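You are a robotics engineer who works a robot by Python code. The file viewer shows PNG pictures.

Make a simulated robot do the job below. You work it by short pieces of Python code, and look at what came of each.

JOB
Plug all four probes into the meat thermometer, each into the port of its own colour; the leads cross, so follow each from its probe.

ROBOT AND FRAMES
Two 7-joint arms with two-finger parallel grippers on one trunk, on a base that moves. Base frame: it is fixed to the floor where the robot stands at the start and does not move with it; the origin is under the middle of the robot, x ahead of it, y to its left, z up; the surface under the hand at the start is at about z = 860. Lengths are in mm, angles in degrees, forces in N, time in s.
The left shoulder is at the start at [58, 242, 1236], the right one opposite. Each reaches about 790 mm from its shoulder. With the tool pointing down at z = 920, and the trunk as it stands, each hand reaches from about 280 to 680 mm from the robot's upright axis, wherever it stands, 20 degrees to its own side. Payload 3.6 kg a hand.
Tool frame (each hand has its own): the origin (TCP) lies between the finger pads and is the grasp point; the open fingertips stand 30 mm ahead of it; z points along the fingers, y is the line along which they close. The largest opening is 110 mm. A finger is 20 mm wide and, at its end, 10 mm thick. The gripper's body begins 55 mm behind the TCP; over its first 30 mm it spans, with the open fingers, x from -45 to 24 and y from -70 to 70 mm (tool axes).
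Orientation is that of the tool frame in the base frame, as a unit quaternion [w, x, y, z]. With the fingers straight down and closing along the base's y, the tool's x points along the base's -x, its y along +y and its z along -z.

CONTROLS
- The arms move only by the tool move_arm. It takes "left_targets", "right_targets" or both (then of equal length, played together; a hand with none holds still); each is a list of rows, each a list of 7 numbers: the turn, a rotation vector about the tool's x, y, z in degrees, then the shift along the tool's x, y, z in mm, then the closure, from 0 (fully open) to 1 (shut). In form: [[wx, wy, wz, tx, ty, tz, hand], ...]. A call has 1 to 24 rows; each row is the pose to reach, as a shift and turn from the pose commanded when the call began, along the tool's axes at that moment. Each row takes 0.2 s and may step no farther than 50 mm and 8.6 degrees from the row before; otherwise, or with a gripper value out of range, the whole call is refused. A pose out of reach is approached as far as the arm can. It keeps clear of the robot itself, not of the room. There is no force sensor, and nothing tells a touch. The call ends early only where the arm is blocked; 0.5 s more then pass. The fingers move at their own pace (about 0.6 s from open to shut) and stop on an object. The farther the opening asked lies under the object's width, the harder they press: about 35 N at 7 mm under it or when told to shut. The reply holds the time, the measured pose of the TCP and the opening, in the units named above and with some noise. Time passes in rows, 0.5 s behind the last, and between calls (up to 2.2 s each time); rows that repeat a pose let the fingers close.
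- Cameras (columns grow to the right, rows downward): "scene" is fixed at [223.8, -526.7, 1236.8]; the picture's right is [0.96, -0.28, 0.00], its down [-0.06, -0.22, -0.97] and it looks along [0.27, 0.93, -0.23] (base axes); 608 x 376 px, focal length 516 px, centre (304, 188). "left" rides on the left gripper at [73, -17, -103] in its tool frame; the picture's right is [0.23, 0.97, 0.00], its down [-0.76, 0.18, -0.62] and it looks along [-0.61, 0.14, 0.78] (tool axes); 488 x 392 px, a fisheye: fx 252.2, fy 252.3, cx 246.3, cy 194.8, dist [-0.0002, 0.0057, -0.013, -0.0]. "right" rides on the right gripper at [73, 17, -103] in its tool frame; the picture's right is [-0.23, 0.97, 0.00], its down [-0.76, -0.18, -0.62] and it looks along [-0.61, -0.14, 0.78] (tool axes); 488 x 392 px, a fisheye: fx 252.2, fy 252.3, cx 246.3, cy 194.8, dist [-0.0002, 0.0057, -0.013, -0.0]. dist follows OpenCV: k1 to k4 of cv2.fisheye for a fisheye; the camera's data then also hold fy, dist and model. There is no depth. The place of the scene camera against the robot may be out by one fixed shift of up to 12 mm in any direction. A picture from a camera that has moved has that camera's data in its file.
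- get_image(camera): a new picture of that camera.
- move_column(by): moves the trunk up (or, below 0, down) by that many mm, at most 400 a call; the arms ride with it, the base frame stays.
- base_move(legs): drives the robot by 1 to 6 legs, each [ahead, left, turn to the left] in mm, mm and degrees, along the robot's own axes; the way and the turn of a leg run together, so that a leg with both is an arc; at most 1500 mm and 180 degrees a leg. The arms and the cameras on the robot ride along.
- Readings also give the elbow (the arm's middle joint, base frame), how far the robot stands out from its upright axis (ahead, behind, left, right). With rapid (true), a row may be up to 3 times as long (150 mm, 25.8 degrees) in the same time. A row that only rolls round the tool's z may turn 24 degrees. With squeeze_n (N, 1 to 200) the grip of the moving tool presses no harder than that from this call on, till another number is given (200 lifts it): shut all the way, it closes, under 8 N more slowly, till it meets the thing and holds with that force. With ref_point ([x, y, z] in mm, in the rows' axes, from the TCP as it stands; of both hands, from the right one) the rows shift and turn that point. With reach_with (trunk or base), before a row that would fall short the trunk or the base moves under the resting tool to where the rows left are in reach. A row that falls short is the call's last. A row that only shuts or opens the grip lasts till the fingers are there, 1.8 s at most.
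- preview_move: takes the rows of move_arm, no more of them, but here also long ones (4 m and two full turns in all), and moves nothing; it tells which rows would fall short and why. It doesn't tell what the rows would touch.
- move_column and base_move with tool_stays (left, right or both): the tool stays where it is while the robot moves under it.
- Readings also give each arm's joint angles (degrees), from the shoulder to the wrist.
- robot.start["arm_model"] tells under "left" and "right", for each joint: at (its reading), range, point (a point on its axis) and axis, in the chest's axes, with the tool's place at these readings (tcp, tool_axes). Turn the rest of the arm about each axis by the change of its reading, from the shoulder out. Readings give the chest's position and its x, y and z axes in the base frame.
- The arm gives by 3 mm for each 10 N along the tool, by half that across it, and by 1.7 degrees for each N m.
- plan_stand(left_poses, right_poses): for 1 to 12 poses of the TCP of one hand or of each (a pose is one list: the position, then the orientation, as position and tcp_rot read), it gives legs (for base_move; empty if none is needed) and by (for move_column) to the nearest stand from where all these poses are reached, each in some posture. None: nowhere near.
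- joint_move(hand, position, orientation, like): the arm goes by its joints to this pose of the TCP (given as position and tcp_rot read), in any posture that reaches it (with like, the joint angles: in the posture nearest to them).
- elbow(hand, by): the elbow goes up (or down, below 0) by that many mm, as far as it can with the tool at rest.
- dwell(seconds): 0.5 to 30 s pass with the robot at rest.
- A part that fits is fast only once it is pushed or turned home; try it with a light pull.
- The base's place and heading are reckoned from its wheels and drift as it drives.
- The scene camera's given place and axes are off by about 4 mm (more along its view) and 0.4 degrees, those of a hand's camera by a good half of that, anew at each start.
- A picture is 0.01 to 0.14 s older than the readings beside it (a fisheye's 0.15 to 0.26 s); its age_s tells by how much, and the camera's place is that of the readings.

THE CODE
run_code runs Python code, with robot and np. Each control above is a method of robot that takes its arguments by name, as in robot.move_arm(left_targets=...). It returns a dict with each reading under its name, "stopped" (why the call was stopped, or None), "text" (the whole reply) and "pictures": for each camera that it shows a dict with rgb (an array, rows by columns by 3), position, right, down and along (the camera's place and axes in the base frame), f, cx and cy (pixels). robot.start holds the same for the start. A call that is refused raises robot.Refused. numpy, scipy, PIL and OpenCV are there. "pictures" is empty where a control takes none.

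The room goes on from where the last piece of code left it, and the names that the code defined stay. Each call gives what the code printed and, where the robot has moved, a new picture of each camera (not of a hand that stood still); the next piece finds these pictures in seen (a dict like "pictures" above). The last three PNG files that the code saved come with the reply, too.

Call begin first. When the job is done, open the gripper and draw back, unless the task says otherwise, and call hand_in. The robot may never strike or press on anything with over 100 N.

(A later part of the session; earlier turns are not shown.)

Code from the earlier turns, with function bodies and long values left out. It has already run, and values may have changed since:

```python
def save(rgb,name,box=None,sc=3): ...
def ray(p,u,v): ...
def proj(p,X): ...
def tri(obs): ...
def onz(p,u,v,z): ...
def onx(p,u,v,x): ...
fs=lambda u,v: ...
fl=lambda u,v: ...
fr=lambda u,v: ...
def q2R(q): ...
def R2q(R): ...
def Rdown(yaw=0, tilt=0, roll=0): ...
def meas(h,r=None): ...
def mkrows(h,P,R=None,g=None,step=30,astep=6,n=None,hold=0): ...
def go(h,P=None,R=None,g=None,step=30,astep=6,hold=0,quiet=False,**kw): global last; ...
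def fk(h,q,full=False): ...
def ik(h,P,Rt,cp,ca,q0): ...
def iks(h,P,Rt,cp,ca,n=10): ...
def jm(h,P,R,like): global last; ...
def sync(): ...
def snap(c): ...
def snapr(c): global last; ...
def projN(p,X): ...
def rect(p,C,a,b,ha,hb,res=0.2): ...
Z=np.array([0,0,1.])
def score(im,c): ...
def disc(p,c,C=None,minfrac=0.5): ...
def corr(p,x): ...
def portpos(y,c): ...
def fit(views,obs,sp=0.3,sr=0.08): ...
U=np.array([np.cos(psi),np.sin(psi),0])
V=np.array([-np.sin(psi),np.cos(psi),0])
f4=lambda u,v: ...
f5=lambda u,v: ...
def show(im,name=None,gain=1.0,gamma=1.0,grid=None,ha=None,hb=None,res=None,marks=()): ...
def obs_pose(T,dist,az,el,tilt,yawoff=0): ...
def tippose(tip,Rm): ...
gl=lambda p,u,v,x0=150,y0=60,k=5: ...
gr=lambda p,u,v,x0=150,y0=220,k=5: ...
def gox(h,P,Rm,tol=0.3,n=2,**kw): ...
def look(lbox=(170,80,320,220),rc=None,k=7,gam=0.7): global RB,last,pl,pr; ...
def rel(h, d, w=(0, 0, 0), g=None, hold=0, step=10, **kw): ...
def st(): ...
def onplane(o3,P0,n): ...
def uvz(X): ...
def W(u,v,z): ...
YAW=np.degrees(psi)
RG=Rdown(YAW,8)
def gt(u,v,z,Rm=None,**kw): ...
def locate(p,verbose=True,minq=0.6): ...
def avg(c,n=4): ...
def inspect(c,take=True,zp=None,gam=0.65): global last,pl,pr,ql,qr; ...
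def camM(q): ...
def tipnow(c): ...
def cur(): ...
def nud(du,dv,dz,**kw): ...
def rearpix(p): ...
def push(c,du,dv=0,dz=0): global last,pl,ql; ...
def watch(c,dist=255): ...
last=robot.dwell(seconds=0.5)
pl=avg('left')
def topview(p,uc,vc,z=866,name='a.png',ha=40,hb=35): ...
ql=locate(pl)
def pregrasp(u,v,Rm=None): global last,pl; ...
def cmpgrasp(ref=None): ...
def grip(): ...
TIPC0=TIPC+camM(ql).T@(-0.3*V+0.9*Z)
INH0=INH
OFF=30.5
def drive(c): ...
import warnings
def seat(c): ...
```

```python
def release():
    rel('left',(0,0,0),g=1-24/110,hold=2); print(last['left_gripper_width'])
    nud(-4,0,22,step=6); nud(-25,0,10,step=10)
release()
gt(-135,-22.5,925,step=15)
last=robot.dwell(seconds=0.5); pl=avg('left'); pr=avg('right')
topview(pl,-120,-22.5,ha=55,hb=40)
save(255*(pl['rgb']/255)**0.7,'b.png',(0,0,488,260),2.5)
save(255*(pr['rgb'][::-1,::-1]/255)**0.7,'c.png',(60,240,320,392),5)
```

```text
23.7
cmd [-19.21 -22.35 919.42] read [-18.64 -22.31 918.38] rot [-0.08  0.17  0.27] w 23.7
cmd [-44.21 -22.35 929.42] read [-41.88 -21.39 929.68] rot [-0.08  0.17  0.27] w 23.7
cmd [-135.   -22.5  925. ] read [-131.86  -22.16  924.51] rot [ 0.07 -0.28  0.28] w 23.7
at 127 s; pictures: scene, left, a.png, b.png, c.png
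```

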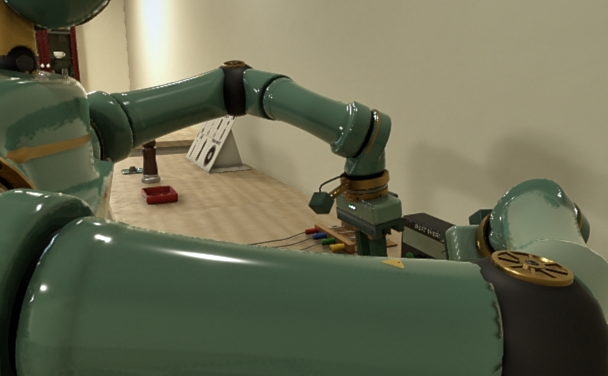

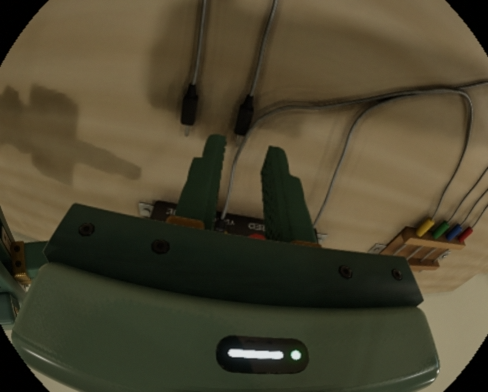

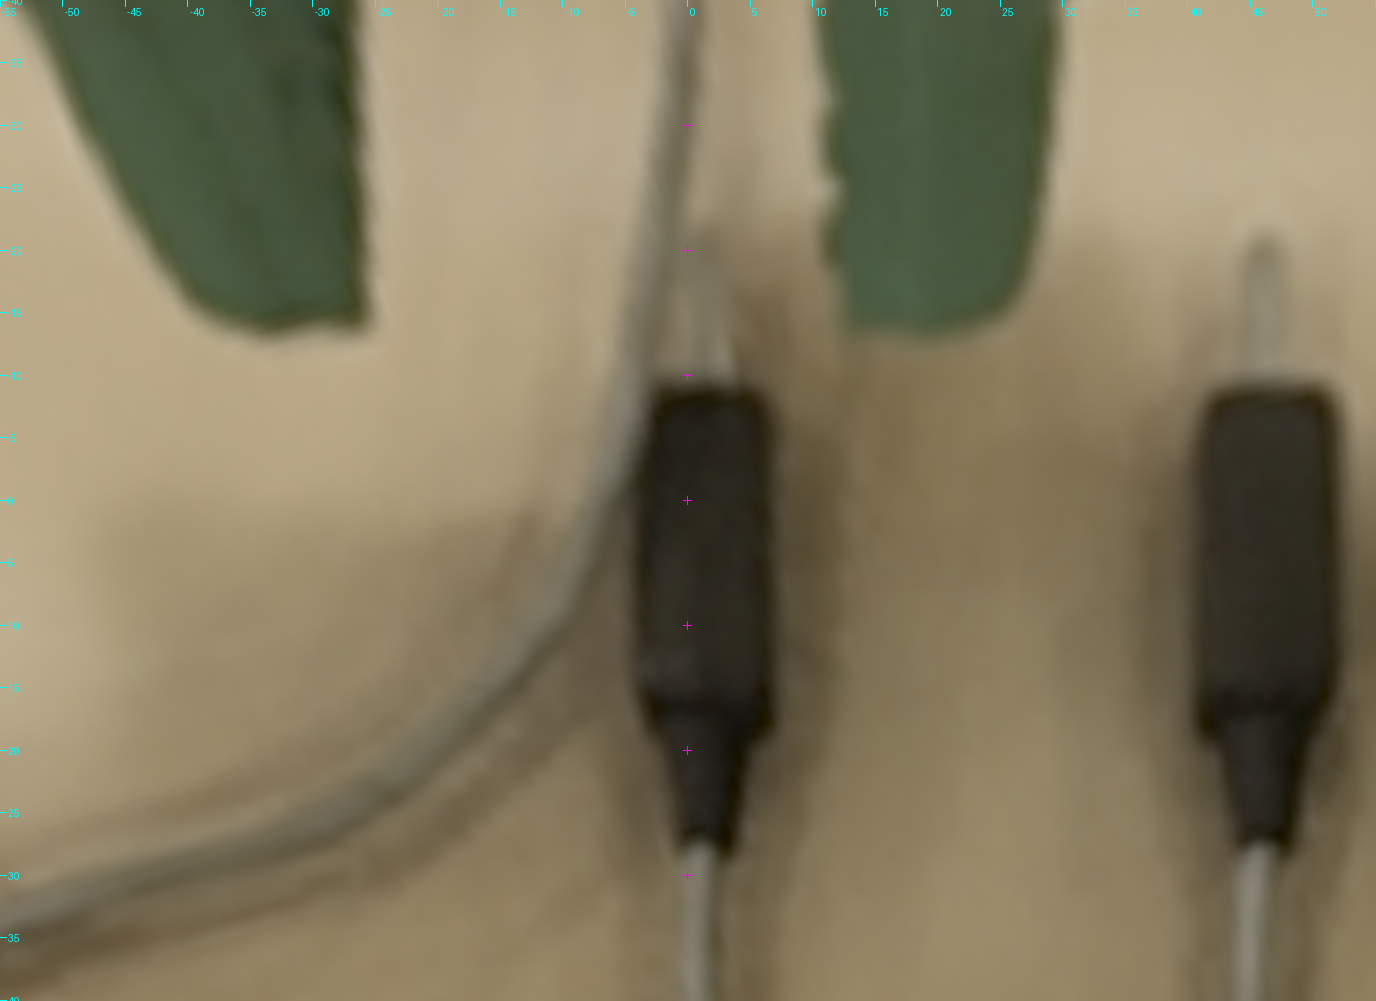

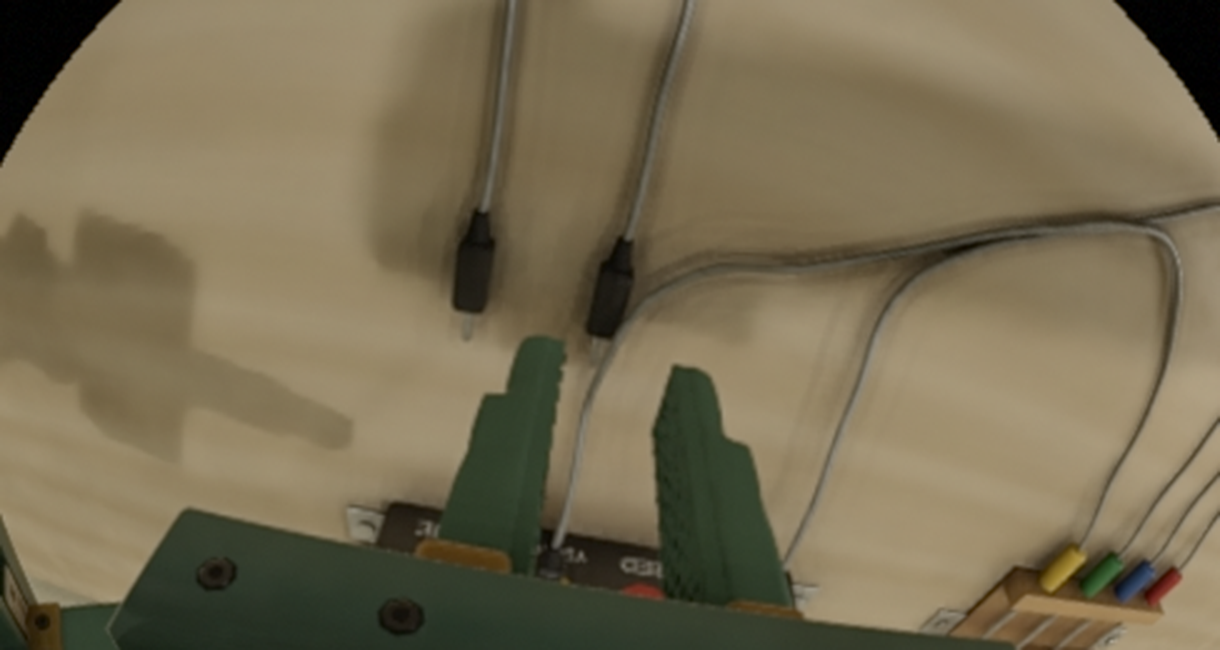

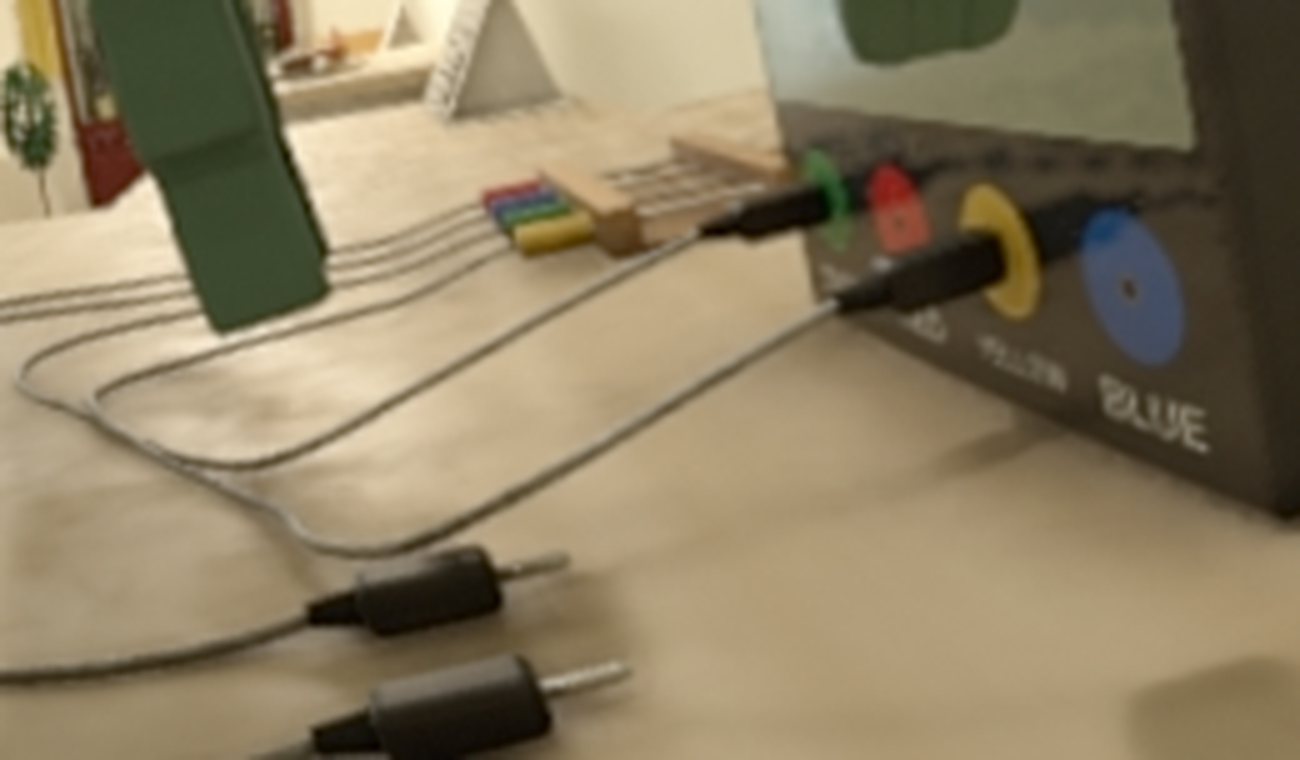

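```python
RP=Rdown(YAW,2)
gt(-163,-4.5,895,RP,g=1.0,hold=3,step=12)
gt(-163,-4.5,876,step=8)
last=robot.dwell(seconds=0.5); pl=avg('left',2); pr=avg('right',2)
im,_,_=rect(pl,W(-140,-10,864),-V,-U,55,45,0.08)
show(im,'a.png',1.2,0.6,5,55,45,0.08,marks=[(-5.5+a,23+b) for a in(-10,10) for b in(-10,10)])
save(255*(pr['rgb'][::-1,::-1]/255)**0.7,'c.png',(40,260,260,392),6)
```

```text
cmd [-163.    -4.5  895. ] read [-161.1    -5.41  894.82] rot [ 0.09 -0.29  0.25] w 0.1
cmd [-163.    -4.5  876. ] read [-160.28   -3.02  875.52] rot [ 0.08 -0.18  0.25] w 0.1
at 130 s; pictures: scene, left, a.png, c.png
```

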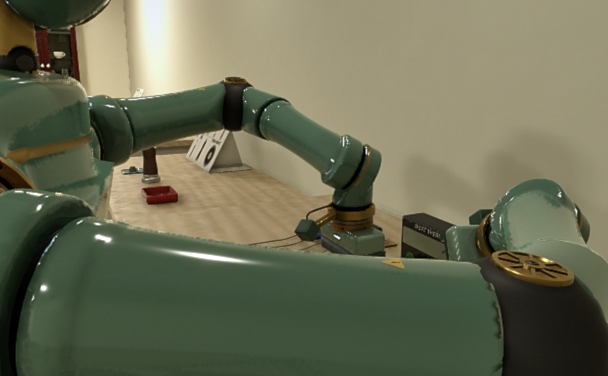

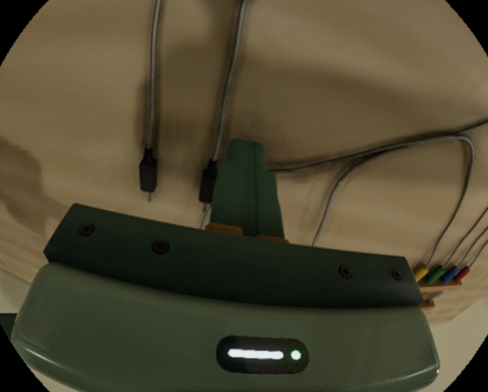

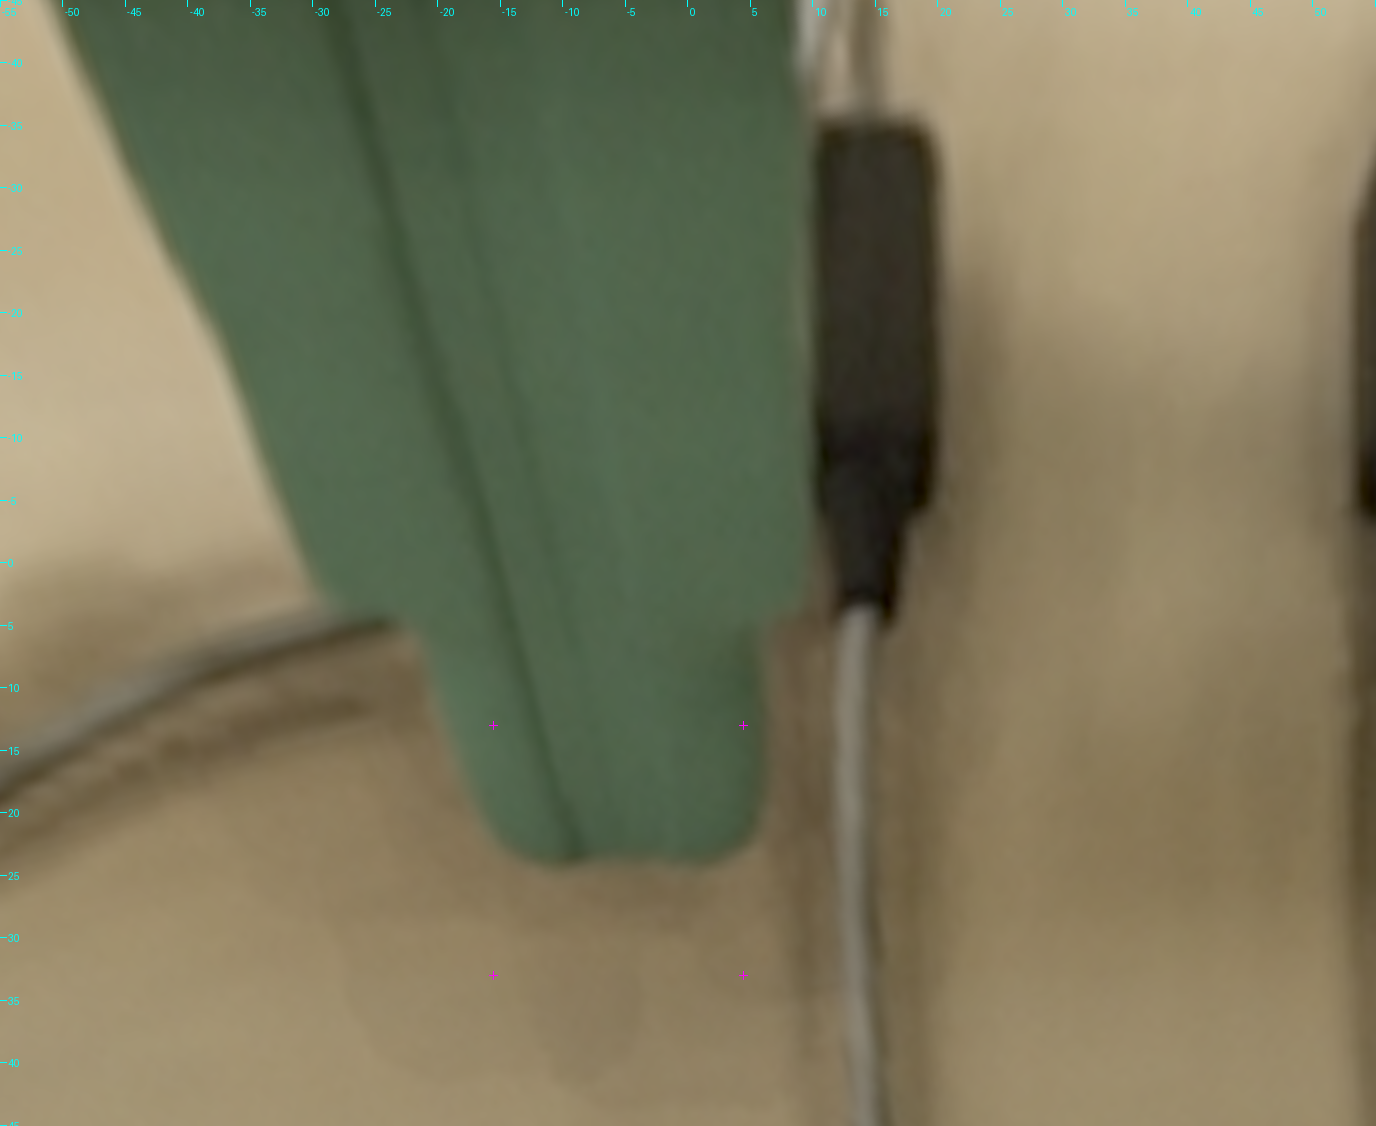

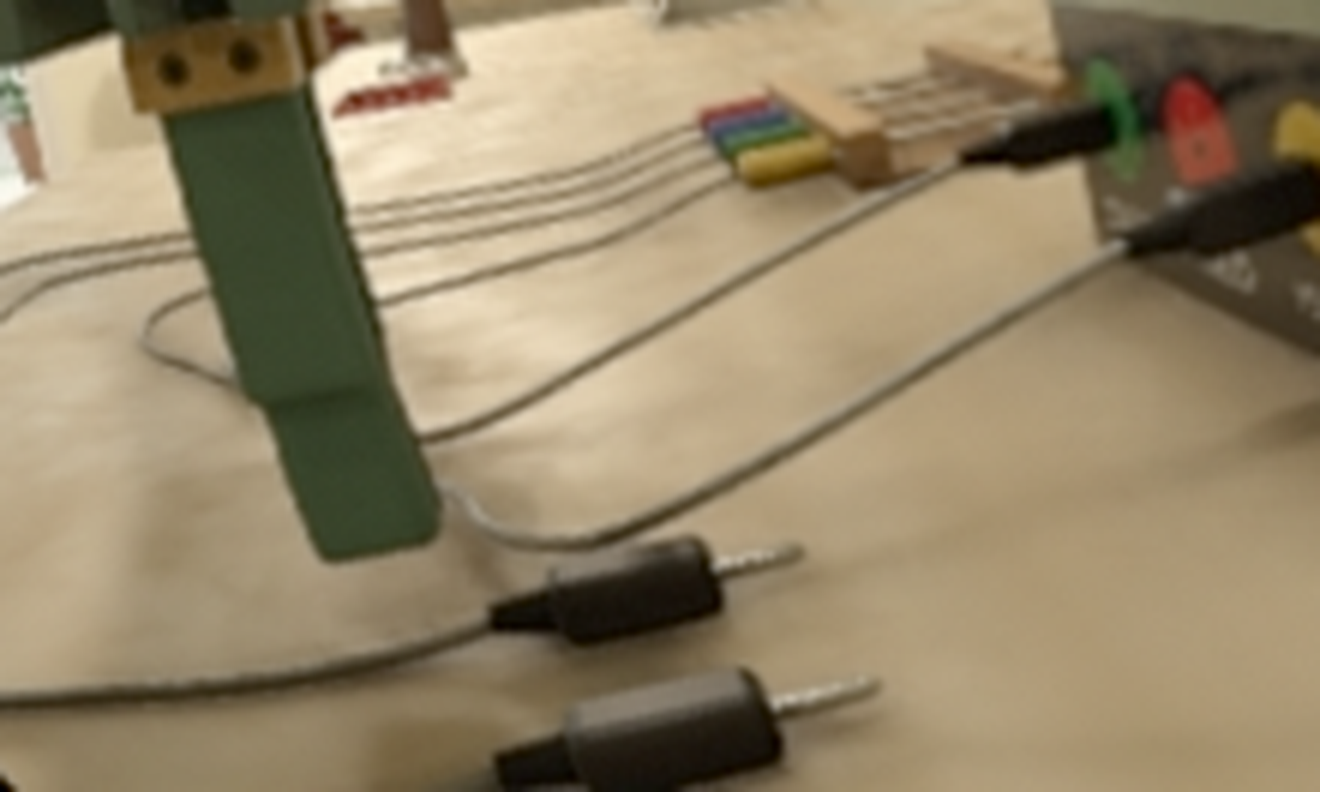

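```python
gt(-163,-4.5,864.3,step=5)
gt(-140,0,864.3,step=4); gt(-122,12,864.3,step=4)
last=robot.dwell(seconds=0.5); pl=avg('left',2); pr=avg('right',2)
save(255*(pl['rgb']/255)**0.7,'b.png',(0,0,488,260),2.5)
save(255*(pr['rgb'][::-1,::-1]/255)**0.7,'c.png',(40,260,280,392),5)
```

```text
cmd [-163.    -4.5  864.3] read [-160.84   -4.44  863.72] rot [ 0.09 -0.29  0.25] w 0.1
cmd [-140.     0.   864.3] read [-136.57    1.87  861.92] rot [ 0.09 -0.29  0.25] w 0.1
cmd [-122.    12.   864.3] read [-119.24   11.39  863.12] rot [ 0.08 -0.18  0.25] w 0.1
at 135 s; pictures: scene, left, b.png, c.png
```

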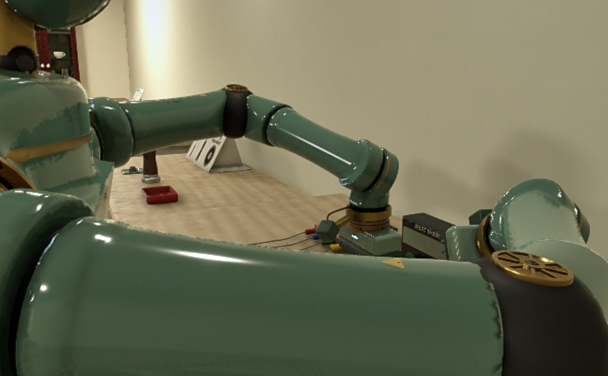

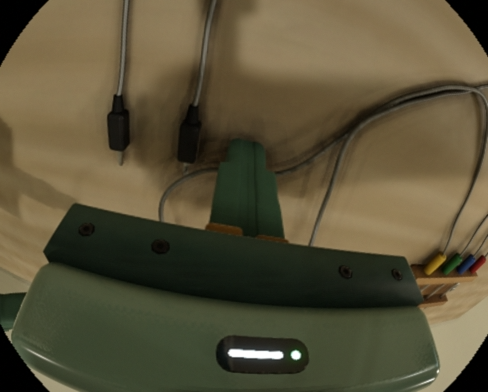

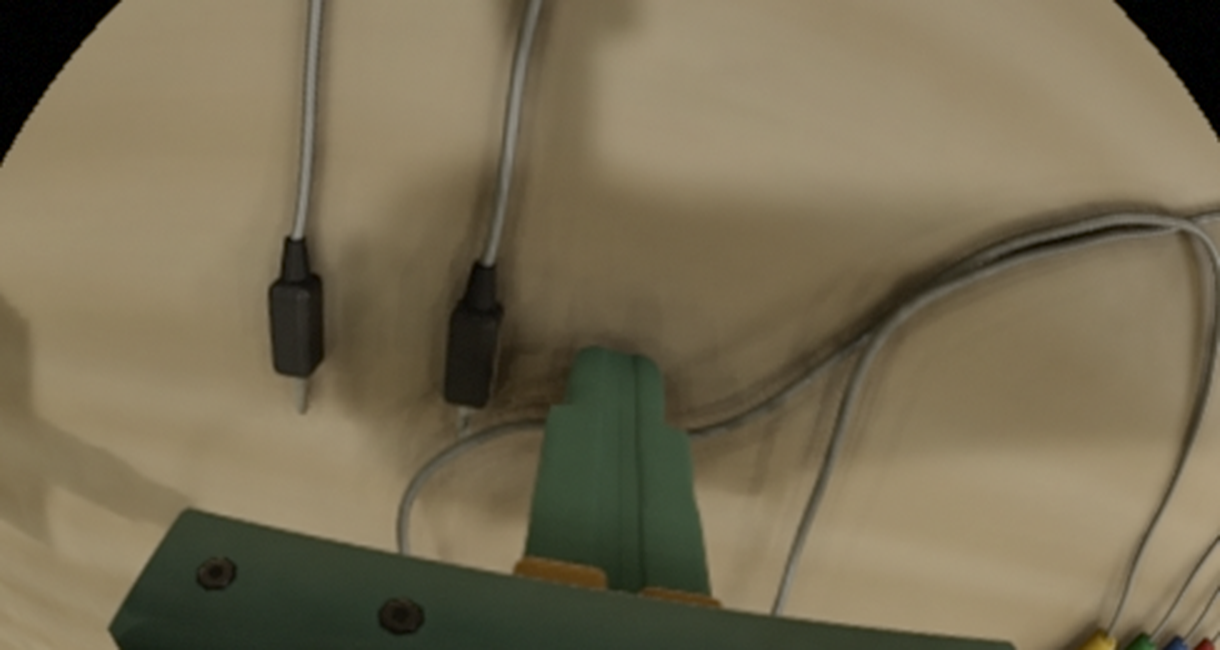

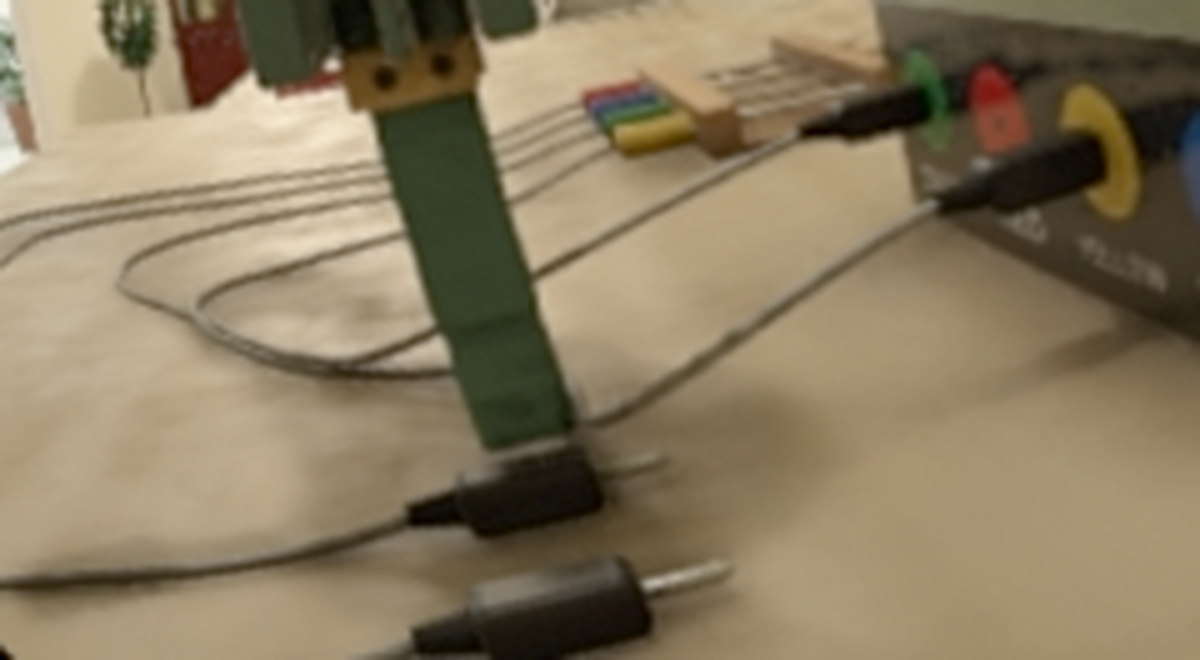

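```python
gt(-110,24,864.3,step=4); last=robot.dwell(seconds=1.0)
gt(-135,20,866,step=5); gt(-135,20,900,step=10)
gt(-125,-22.5,905,RG,g=1-26/110,hold=2,step=12)
last=robot.dwell(seconds=0.5); pl=avg('left'); pr=avg('right')
topview(pl,-120,-22.5,ha=55,hb=40)
save(255*(pl['rgb']/255)**0.7,'b.png',(0,0,488,260),2.5)
save(255*(pr['rgb'][::-1,::-1]/255)**0.7,'c.png',(60,240,320,392),5)
```

```text
cmd [-110.    24.   864.3] read [-108.01   23.91  863.72] rot [ 0.09 -0.29  0.25] w 0.1
cmd [-135   20  866] read [-133.21   20.07  865.02] rot [ 0.09 -0.29  0.25] w 0.1
cmd [-135   20  900] read [-132.71   19.99  898.92] rot [ 0.09 -0.29  0.25] w 0.1
cmd [-125.   -22.5  905. ] read [-122.76  -23.06  904.79] rot [-0.07  0.05  0.27] w 25.7
at 142 s; pictures: scene, left, a.png, b.png, c.png
```

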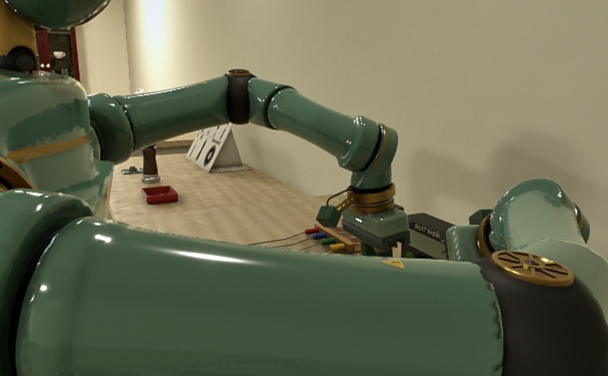

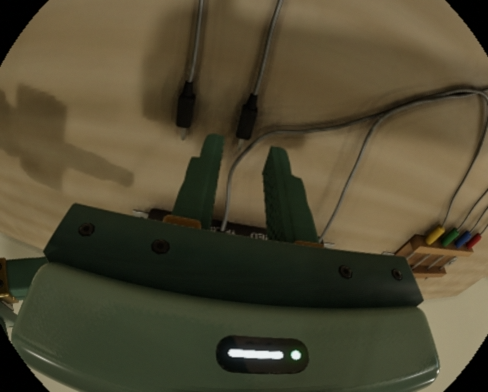

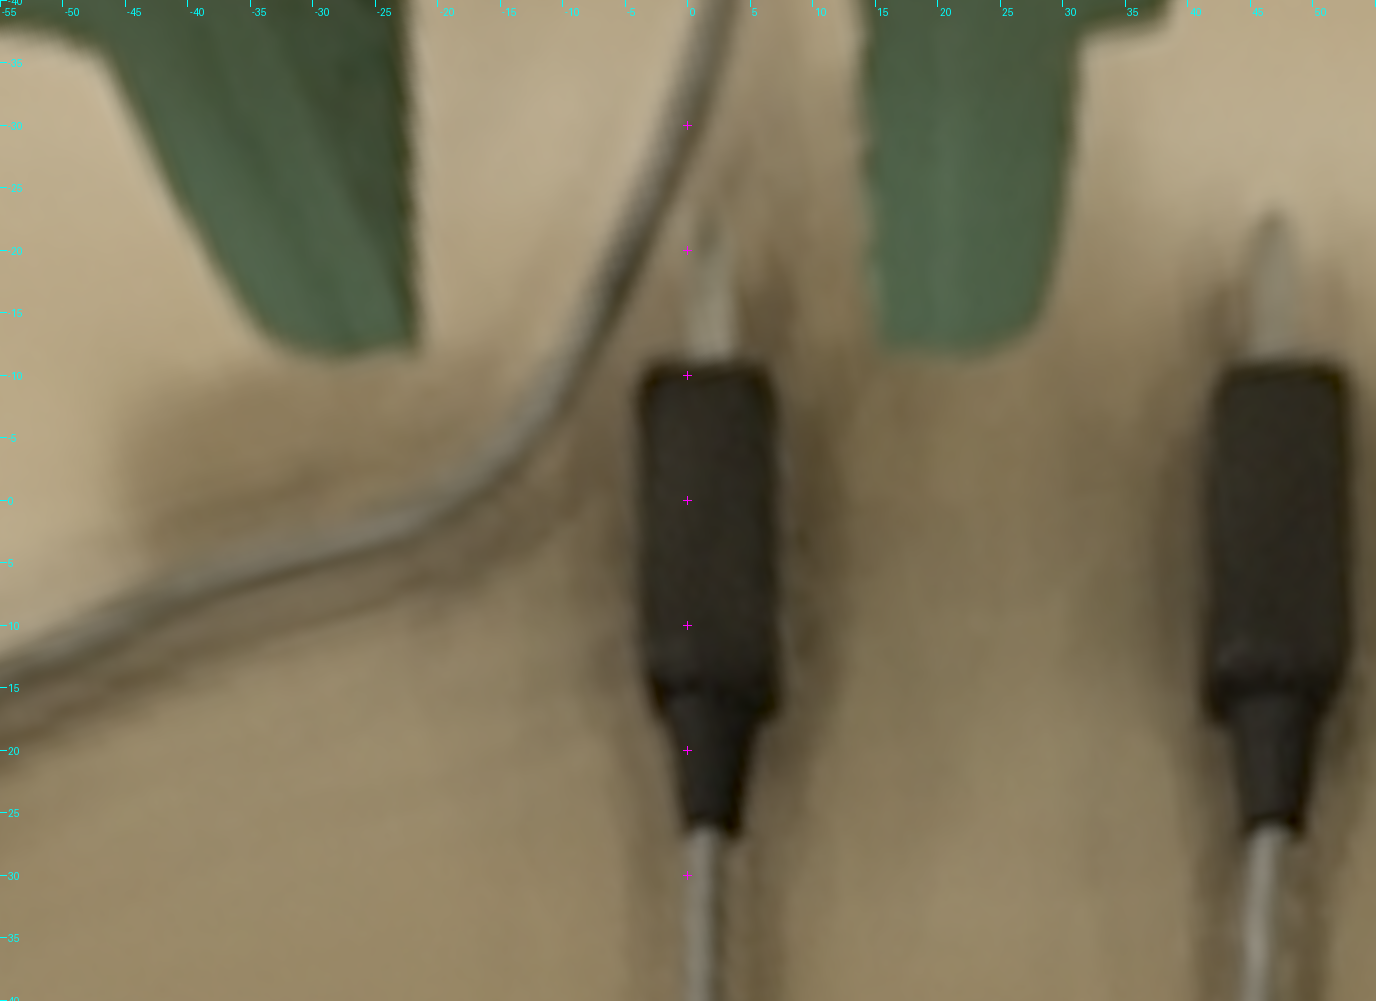

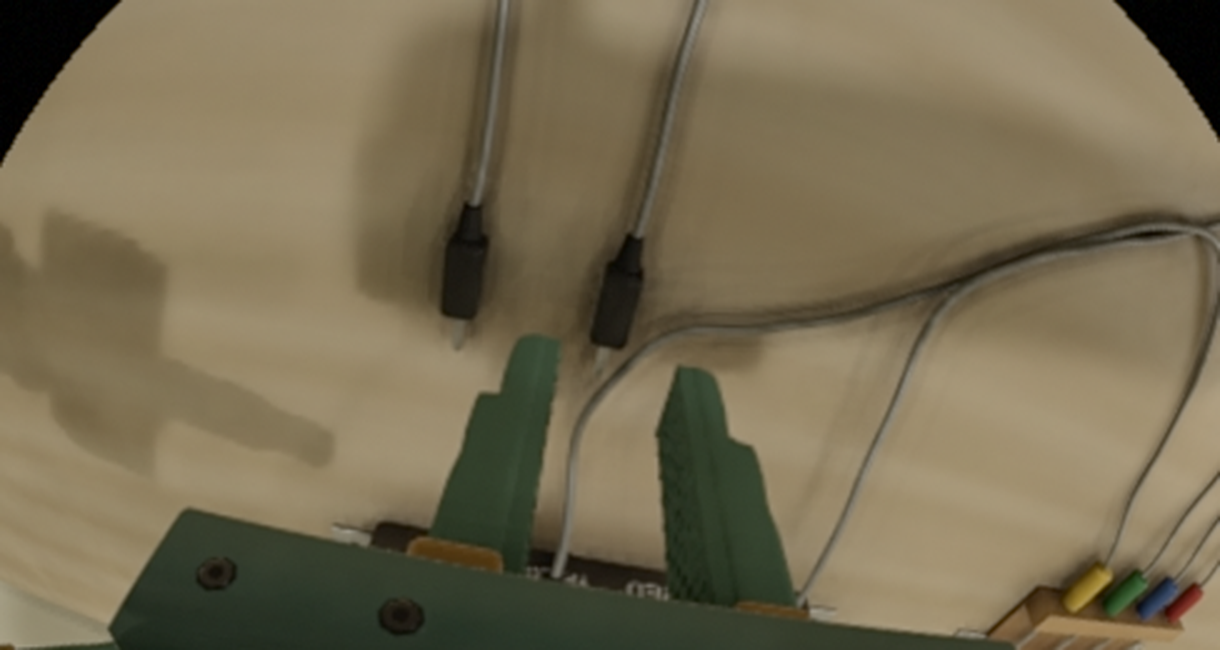

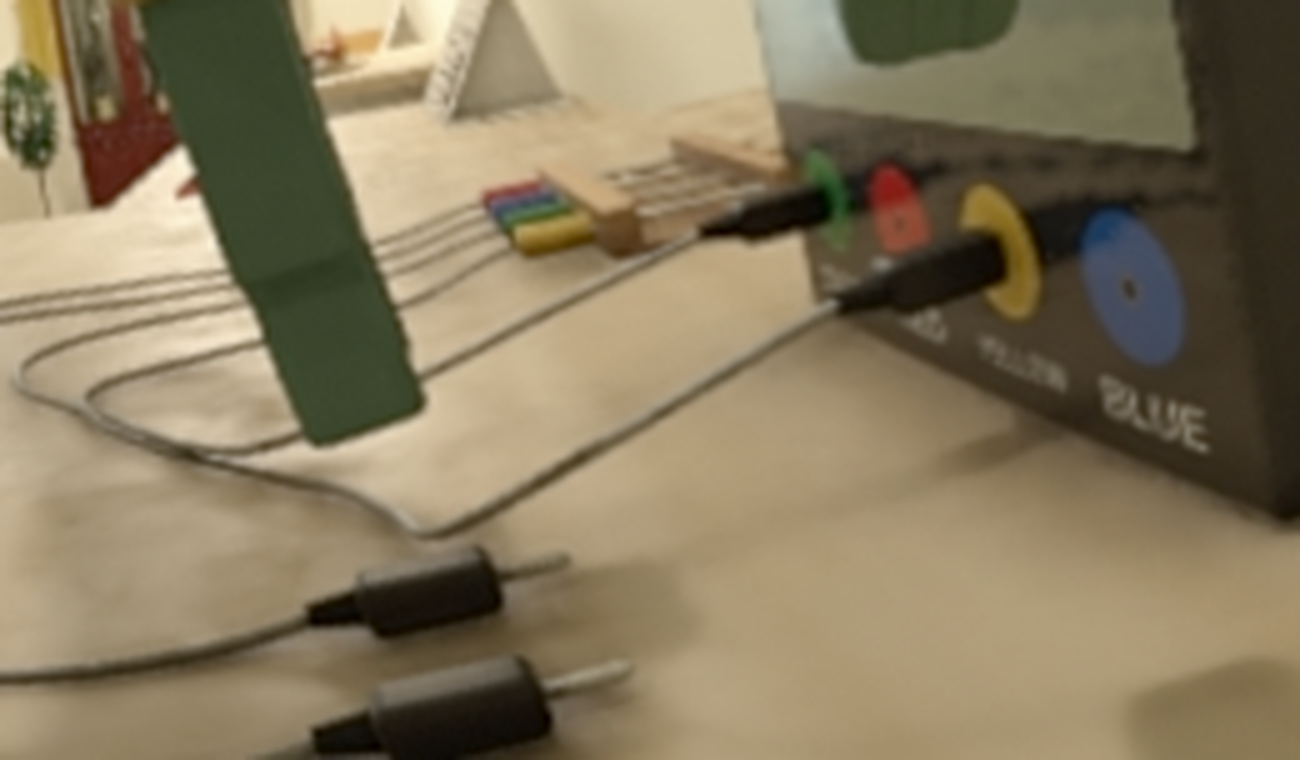

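```python
gt(-149,-22.5,885,step=10); gt(-149,-22.5,863.4,step=5); gt(-125.5,-22.5,863.2,step=4)
last=robot.dwell(seconds=0.5); pl=avg('left',2); pr=avg('right',2); cmpgrasp()
save(255*(pr['rgb'][::-1,::-1]/255)**0.7,'c.png',(90,300,240,392),8)
```

```text
cmd [-149.   -22.5  885. ] read [-147.69  -23.19  884.69] rot [-0.07  0.05  0.27] w 25.7
cmd [-149.   -22.5  863.4] read [-147.29  -21.94  863.09] rot [-0.07  0.05  0.27] w 25.7
cmd [-125.5  -22.5  863.2] read [-122.99  -21.81  862.37] rot [-0.1   0.28  0.39] w 25.7
rear shift px -0.875 -0.125 0.9906911
at 147 s; pictures: scene, left, a.png, c.png
```

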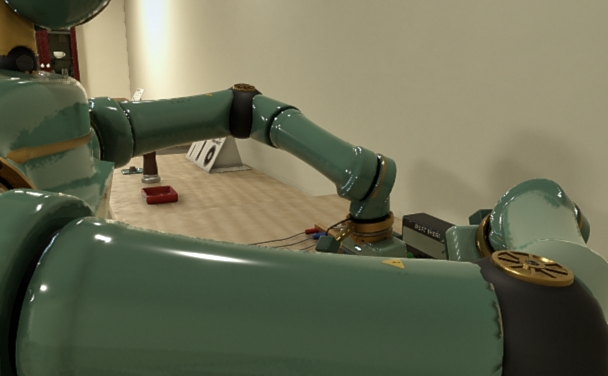

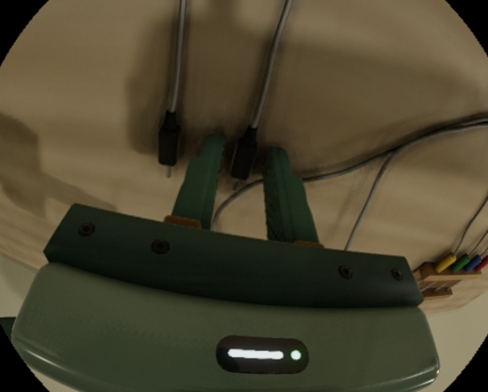

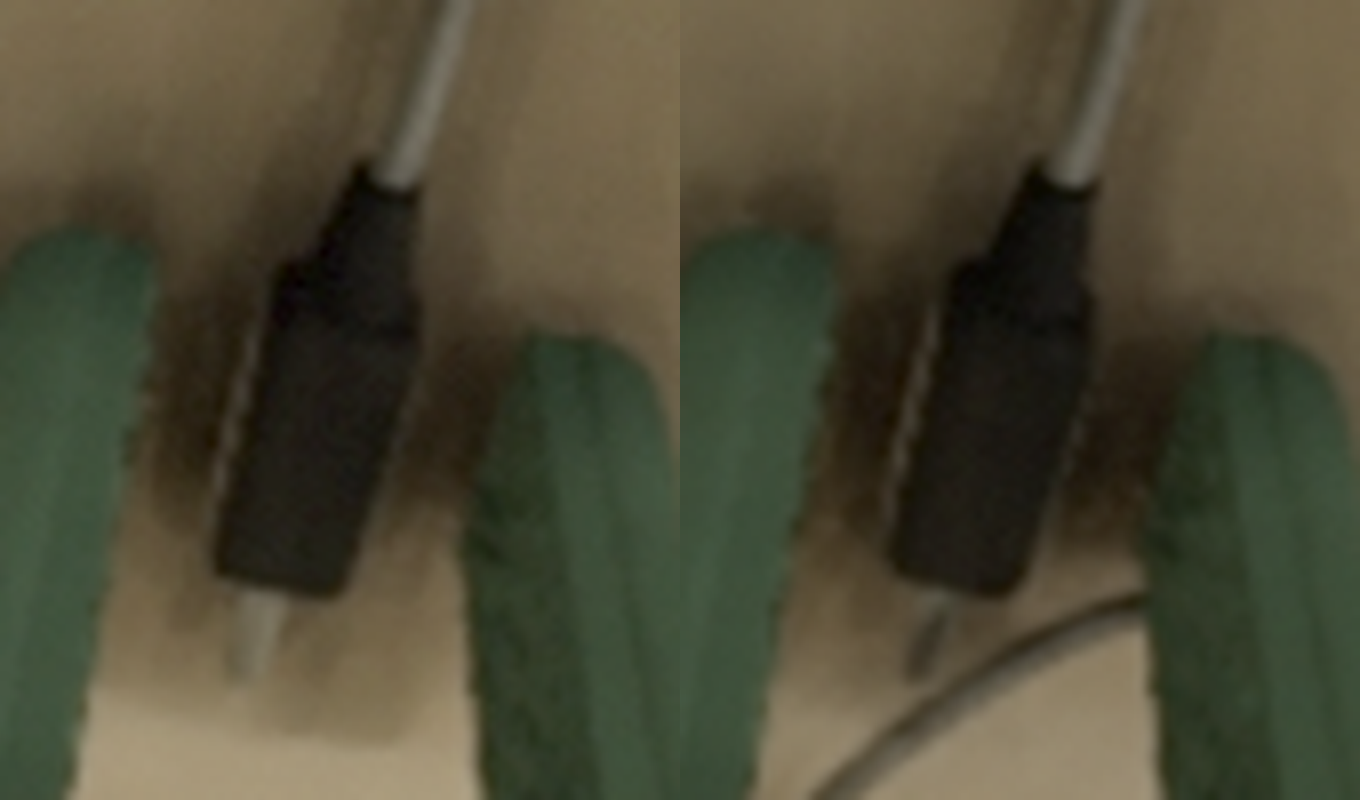

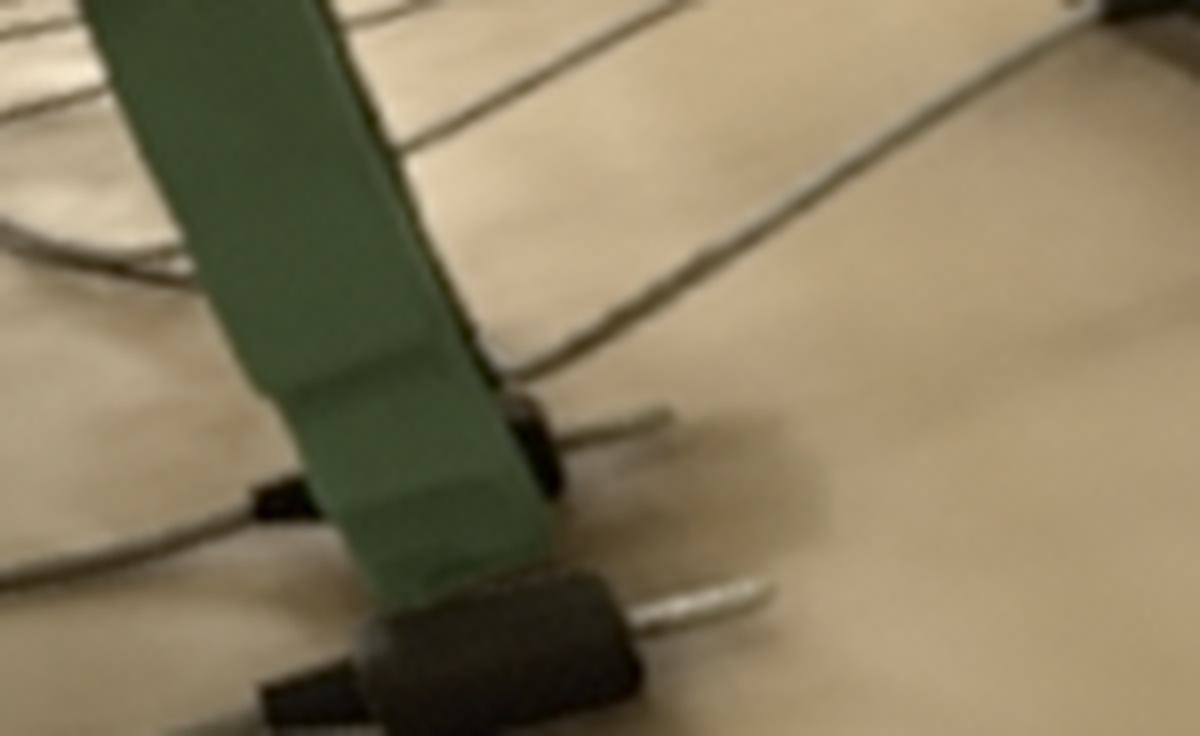

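```python
grip()
gt(-127,-22.5,865.5,step=3); gt(-150,-22.5,866,step=6); gt(-152,-20,900,step=8)
last=robot.dwell(seconds=0.5); pl=avg('left',2); pr=avg('right',2)
INH=INH0; print(rearpix(pl))
save(255*(pl['rgb']/255)**0.7,'b.png',(170,80,320,220),7)
save(255*(pr['rgb'][::-1,::-1]/255)**0.7,'c.png',(40,240,300,392),5)
```

```text
11.4
10.8
cmd [-127.   -22.5  865.5] read [-125.5   -23.1   864.49] rot [-0.19  0.04  0.26] w 10.8
cmd [-150.   -22.5  866. ] read [-147.19  -22.02  866.09] rot [-0.19  0.04  0.26] w 10.8
cmd [-152  -20  900] read [-149.61  -20.41  898.5 ] rot [-0.19 -0.07  0.49] w 10.8
(array([-0.12,  0.62]), 0.98)
at 152 s; pictures: scene, left, b.png, c.png
```

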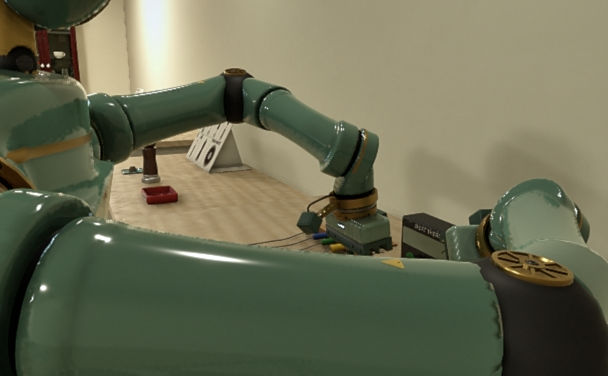

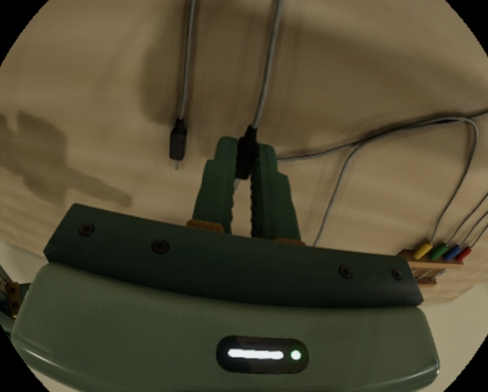

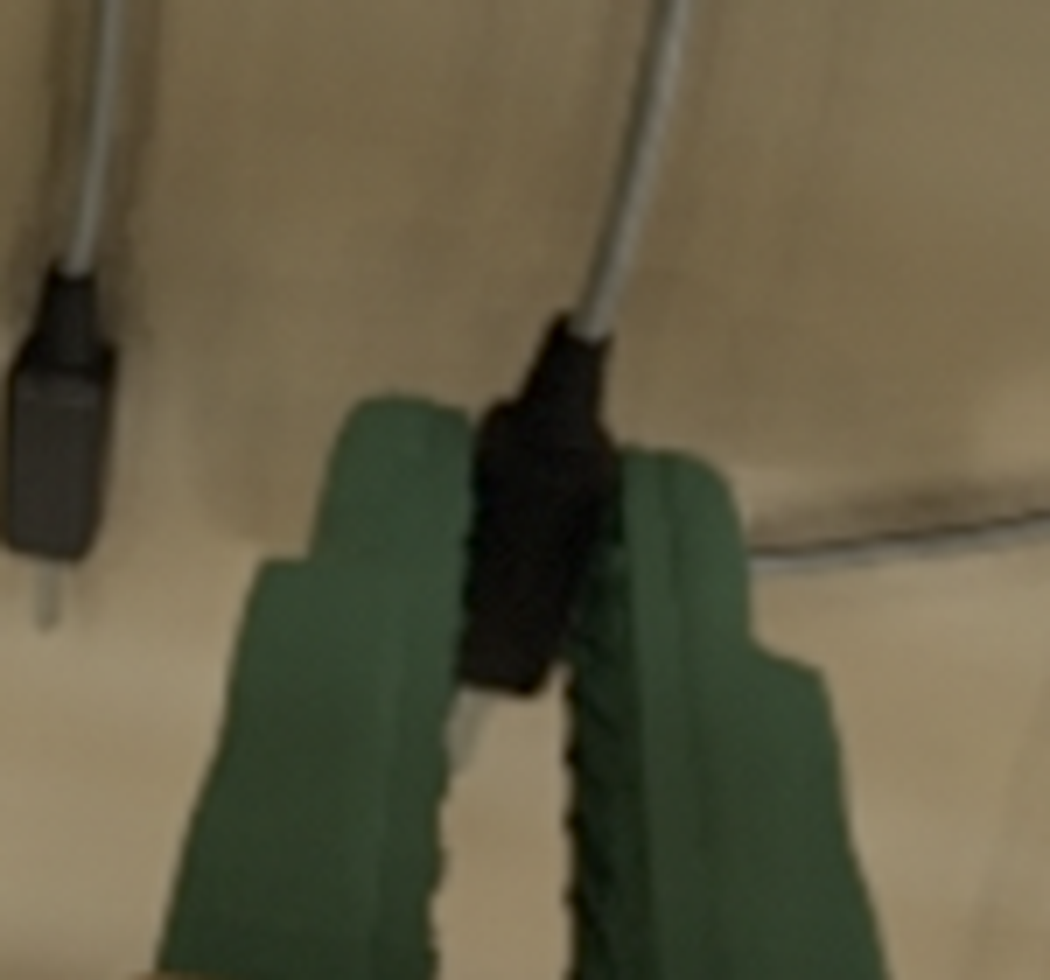

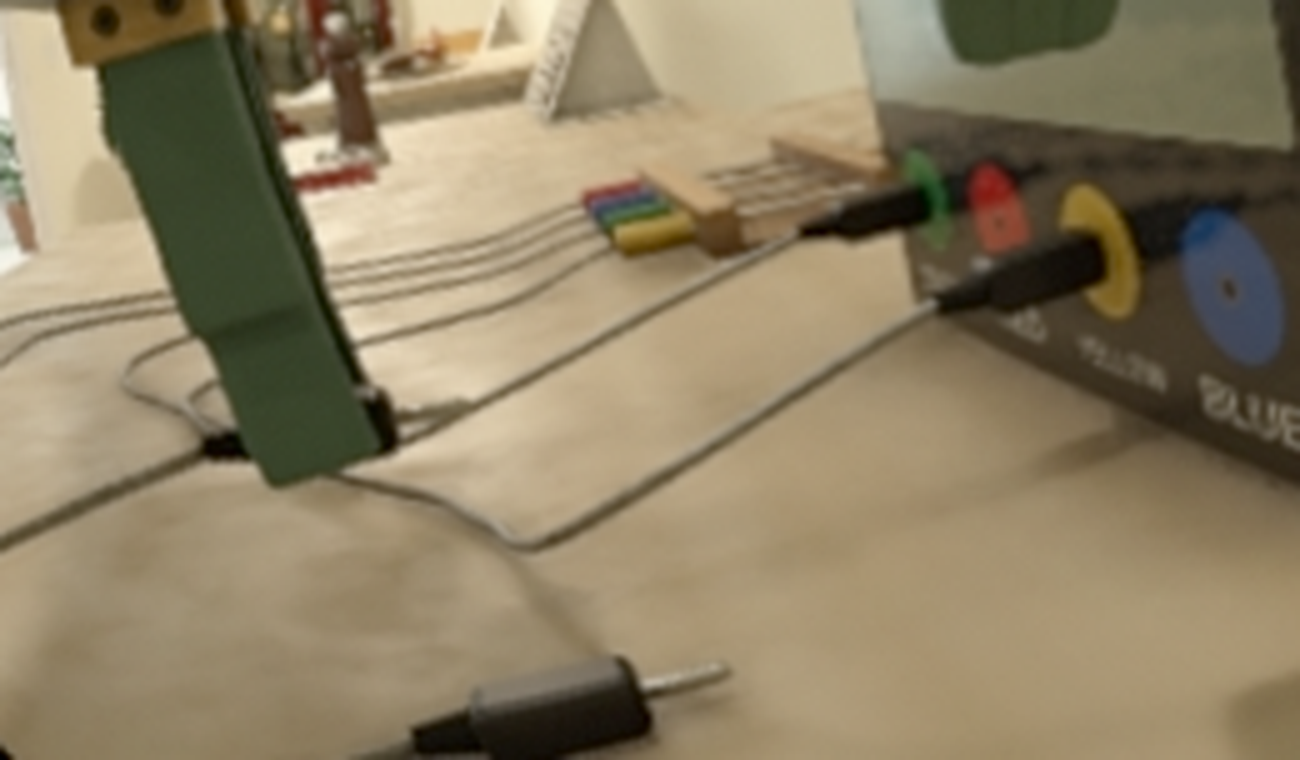

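```python
gt(-120,22.3,900,step=10); gt(-60,22.3,898,step=10); gt(-39,22.3,897.2,step=6)
watch('R',260)
inspect('R')
INH=INH0; print(rearpix(pl))
TIPC=TIPC0+camM(ql).T@(0.2*U+0.3*Z); INH=pl; tipnow('R')
```

```text
cmd [-120.    22.3  900. ] read [-118.43   22.16  898.8 ] rot [-0.19 -0.07  0.38] w 10.8
cmd [-60.   22.3 898. ] read [-60.22  23.51 897.  ] rot [-0.07 -0.06  0.39] w 10.8
cmd [-39.   22.3 897.2] read [-37.06  21.83 897.49] rot [-0.19  0.04  0.38] w 10.8
every row is in reach
right at [608.8  92.3 978. ] err [0.55 0.39 0.01] rot err [ 0.01 -0.   -0.13] w 0.0 t 158.0
discs [('B', 1.0), ('Y', 0.74)] delta [-0.05  0.11 -0.08  1.11  0.63  0.4 ] res 0.09
discs [('B', 1.0), ('Y', 0.69)] delta [ 0.01  0.15  0.07  0.66 -0.06 -0.97] res 0.37
(array([-0.38,  0.38]), 0.98)
tip rel [-9.1  -0.23  0.65]
at 158 s; pictures: scene, right, left, a.png
```

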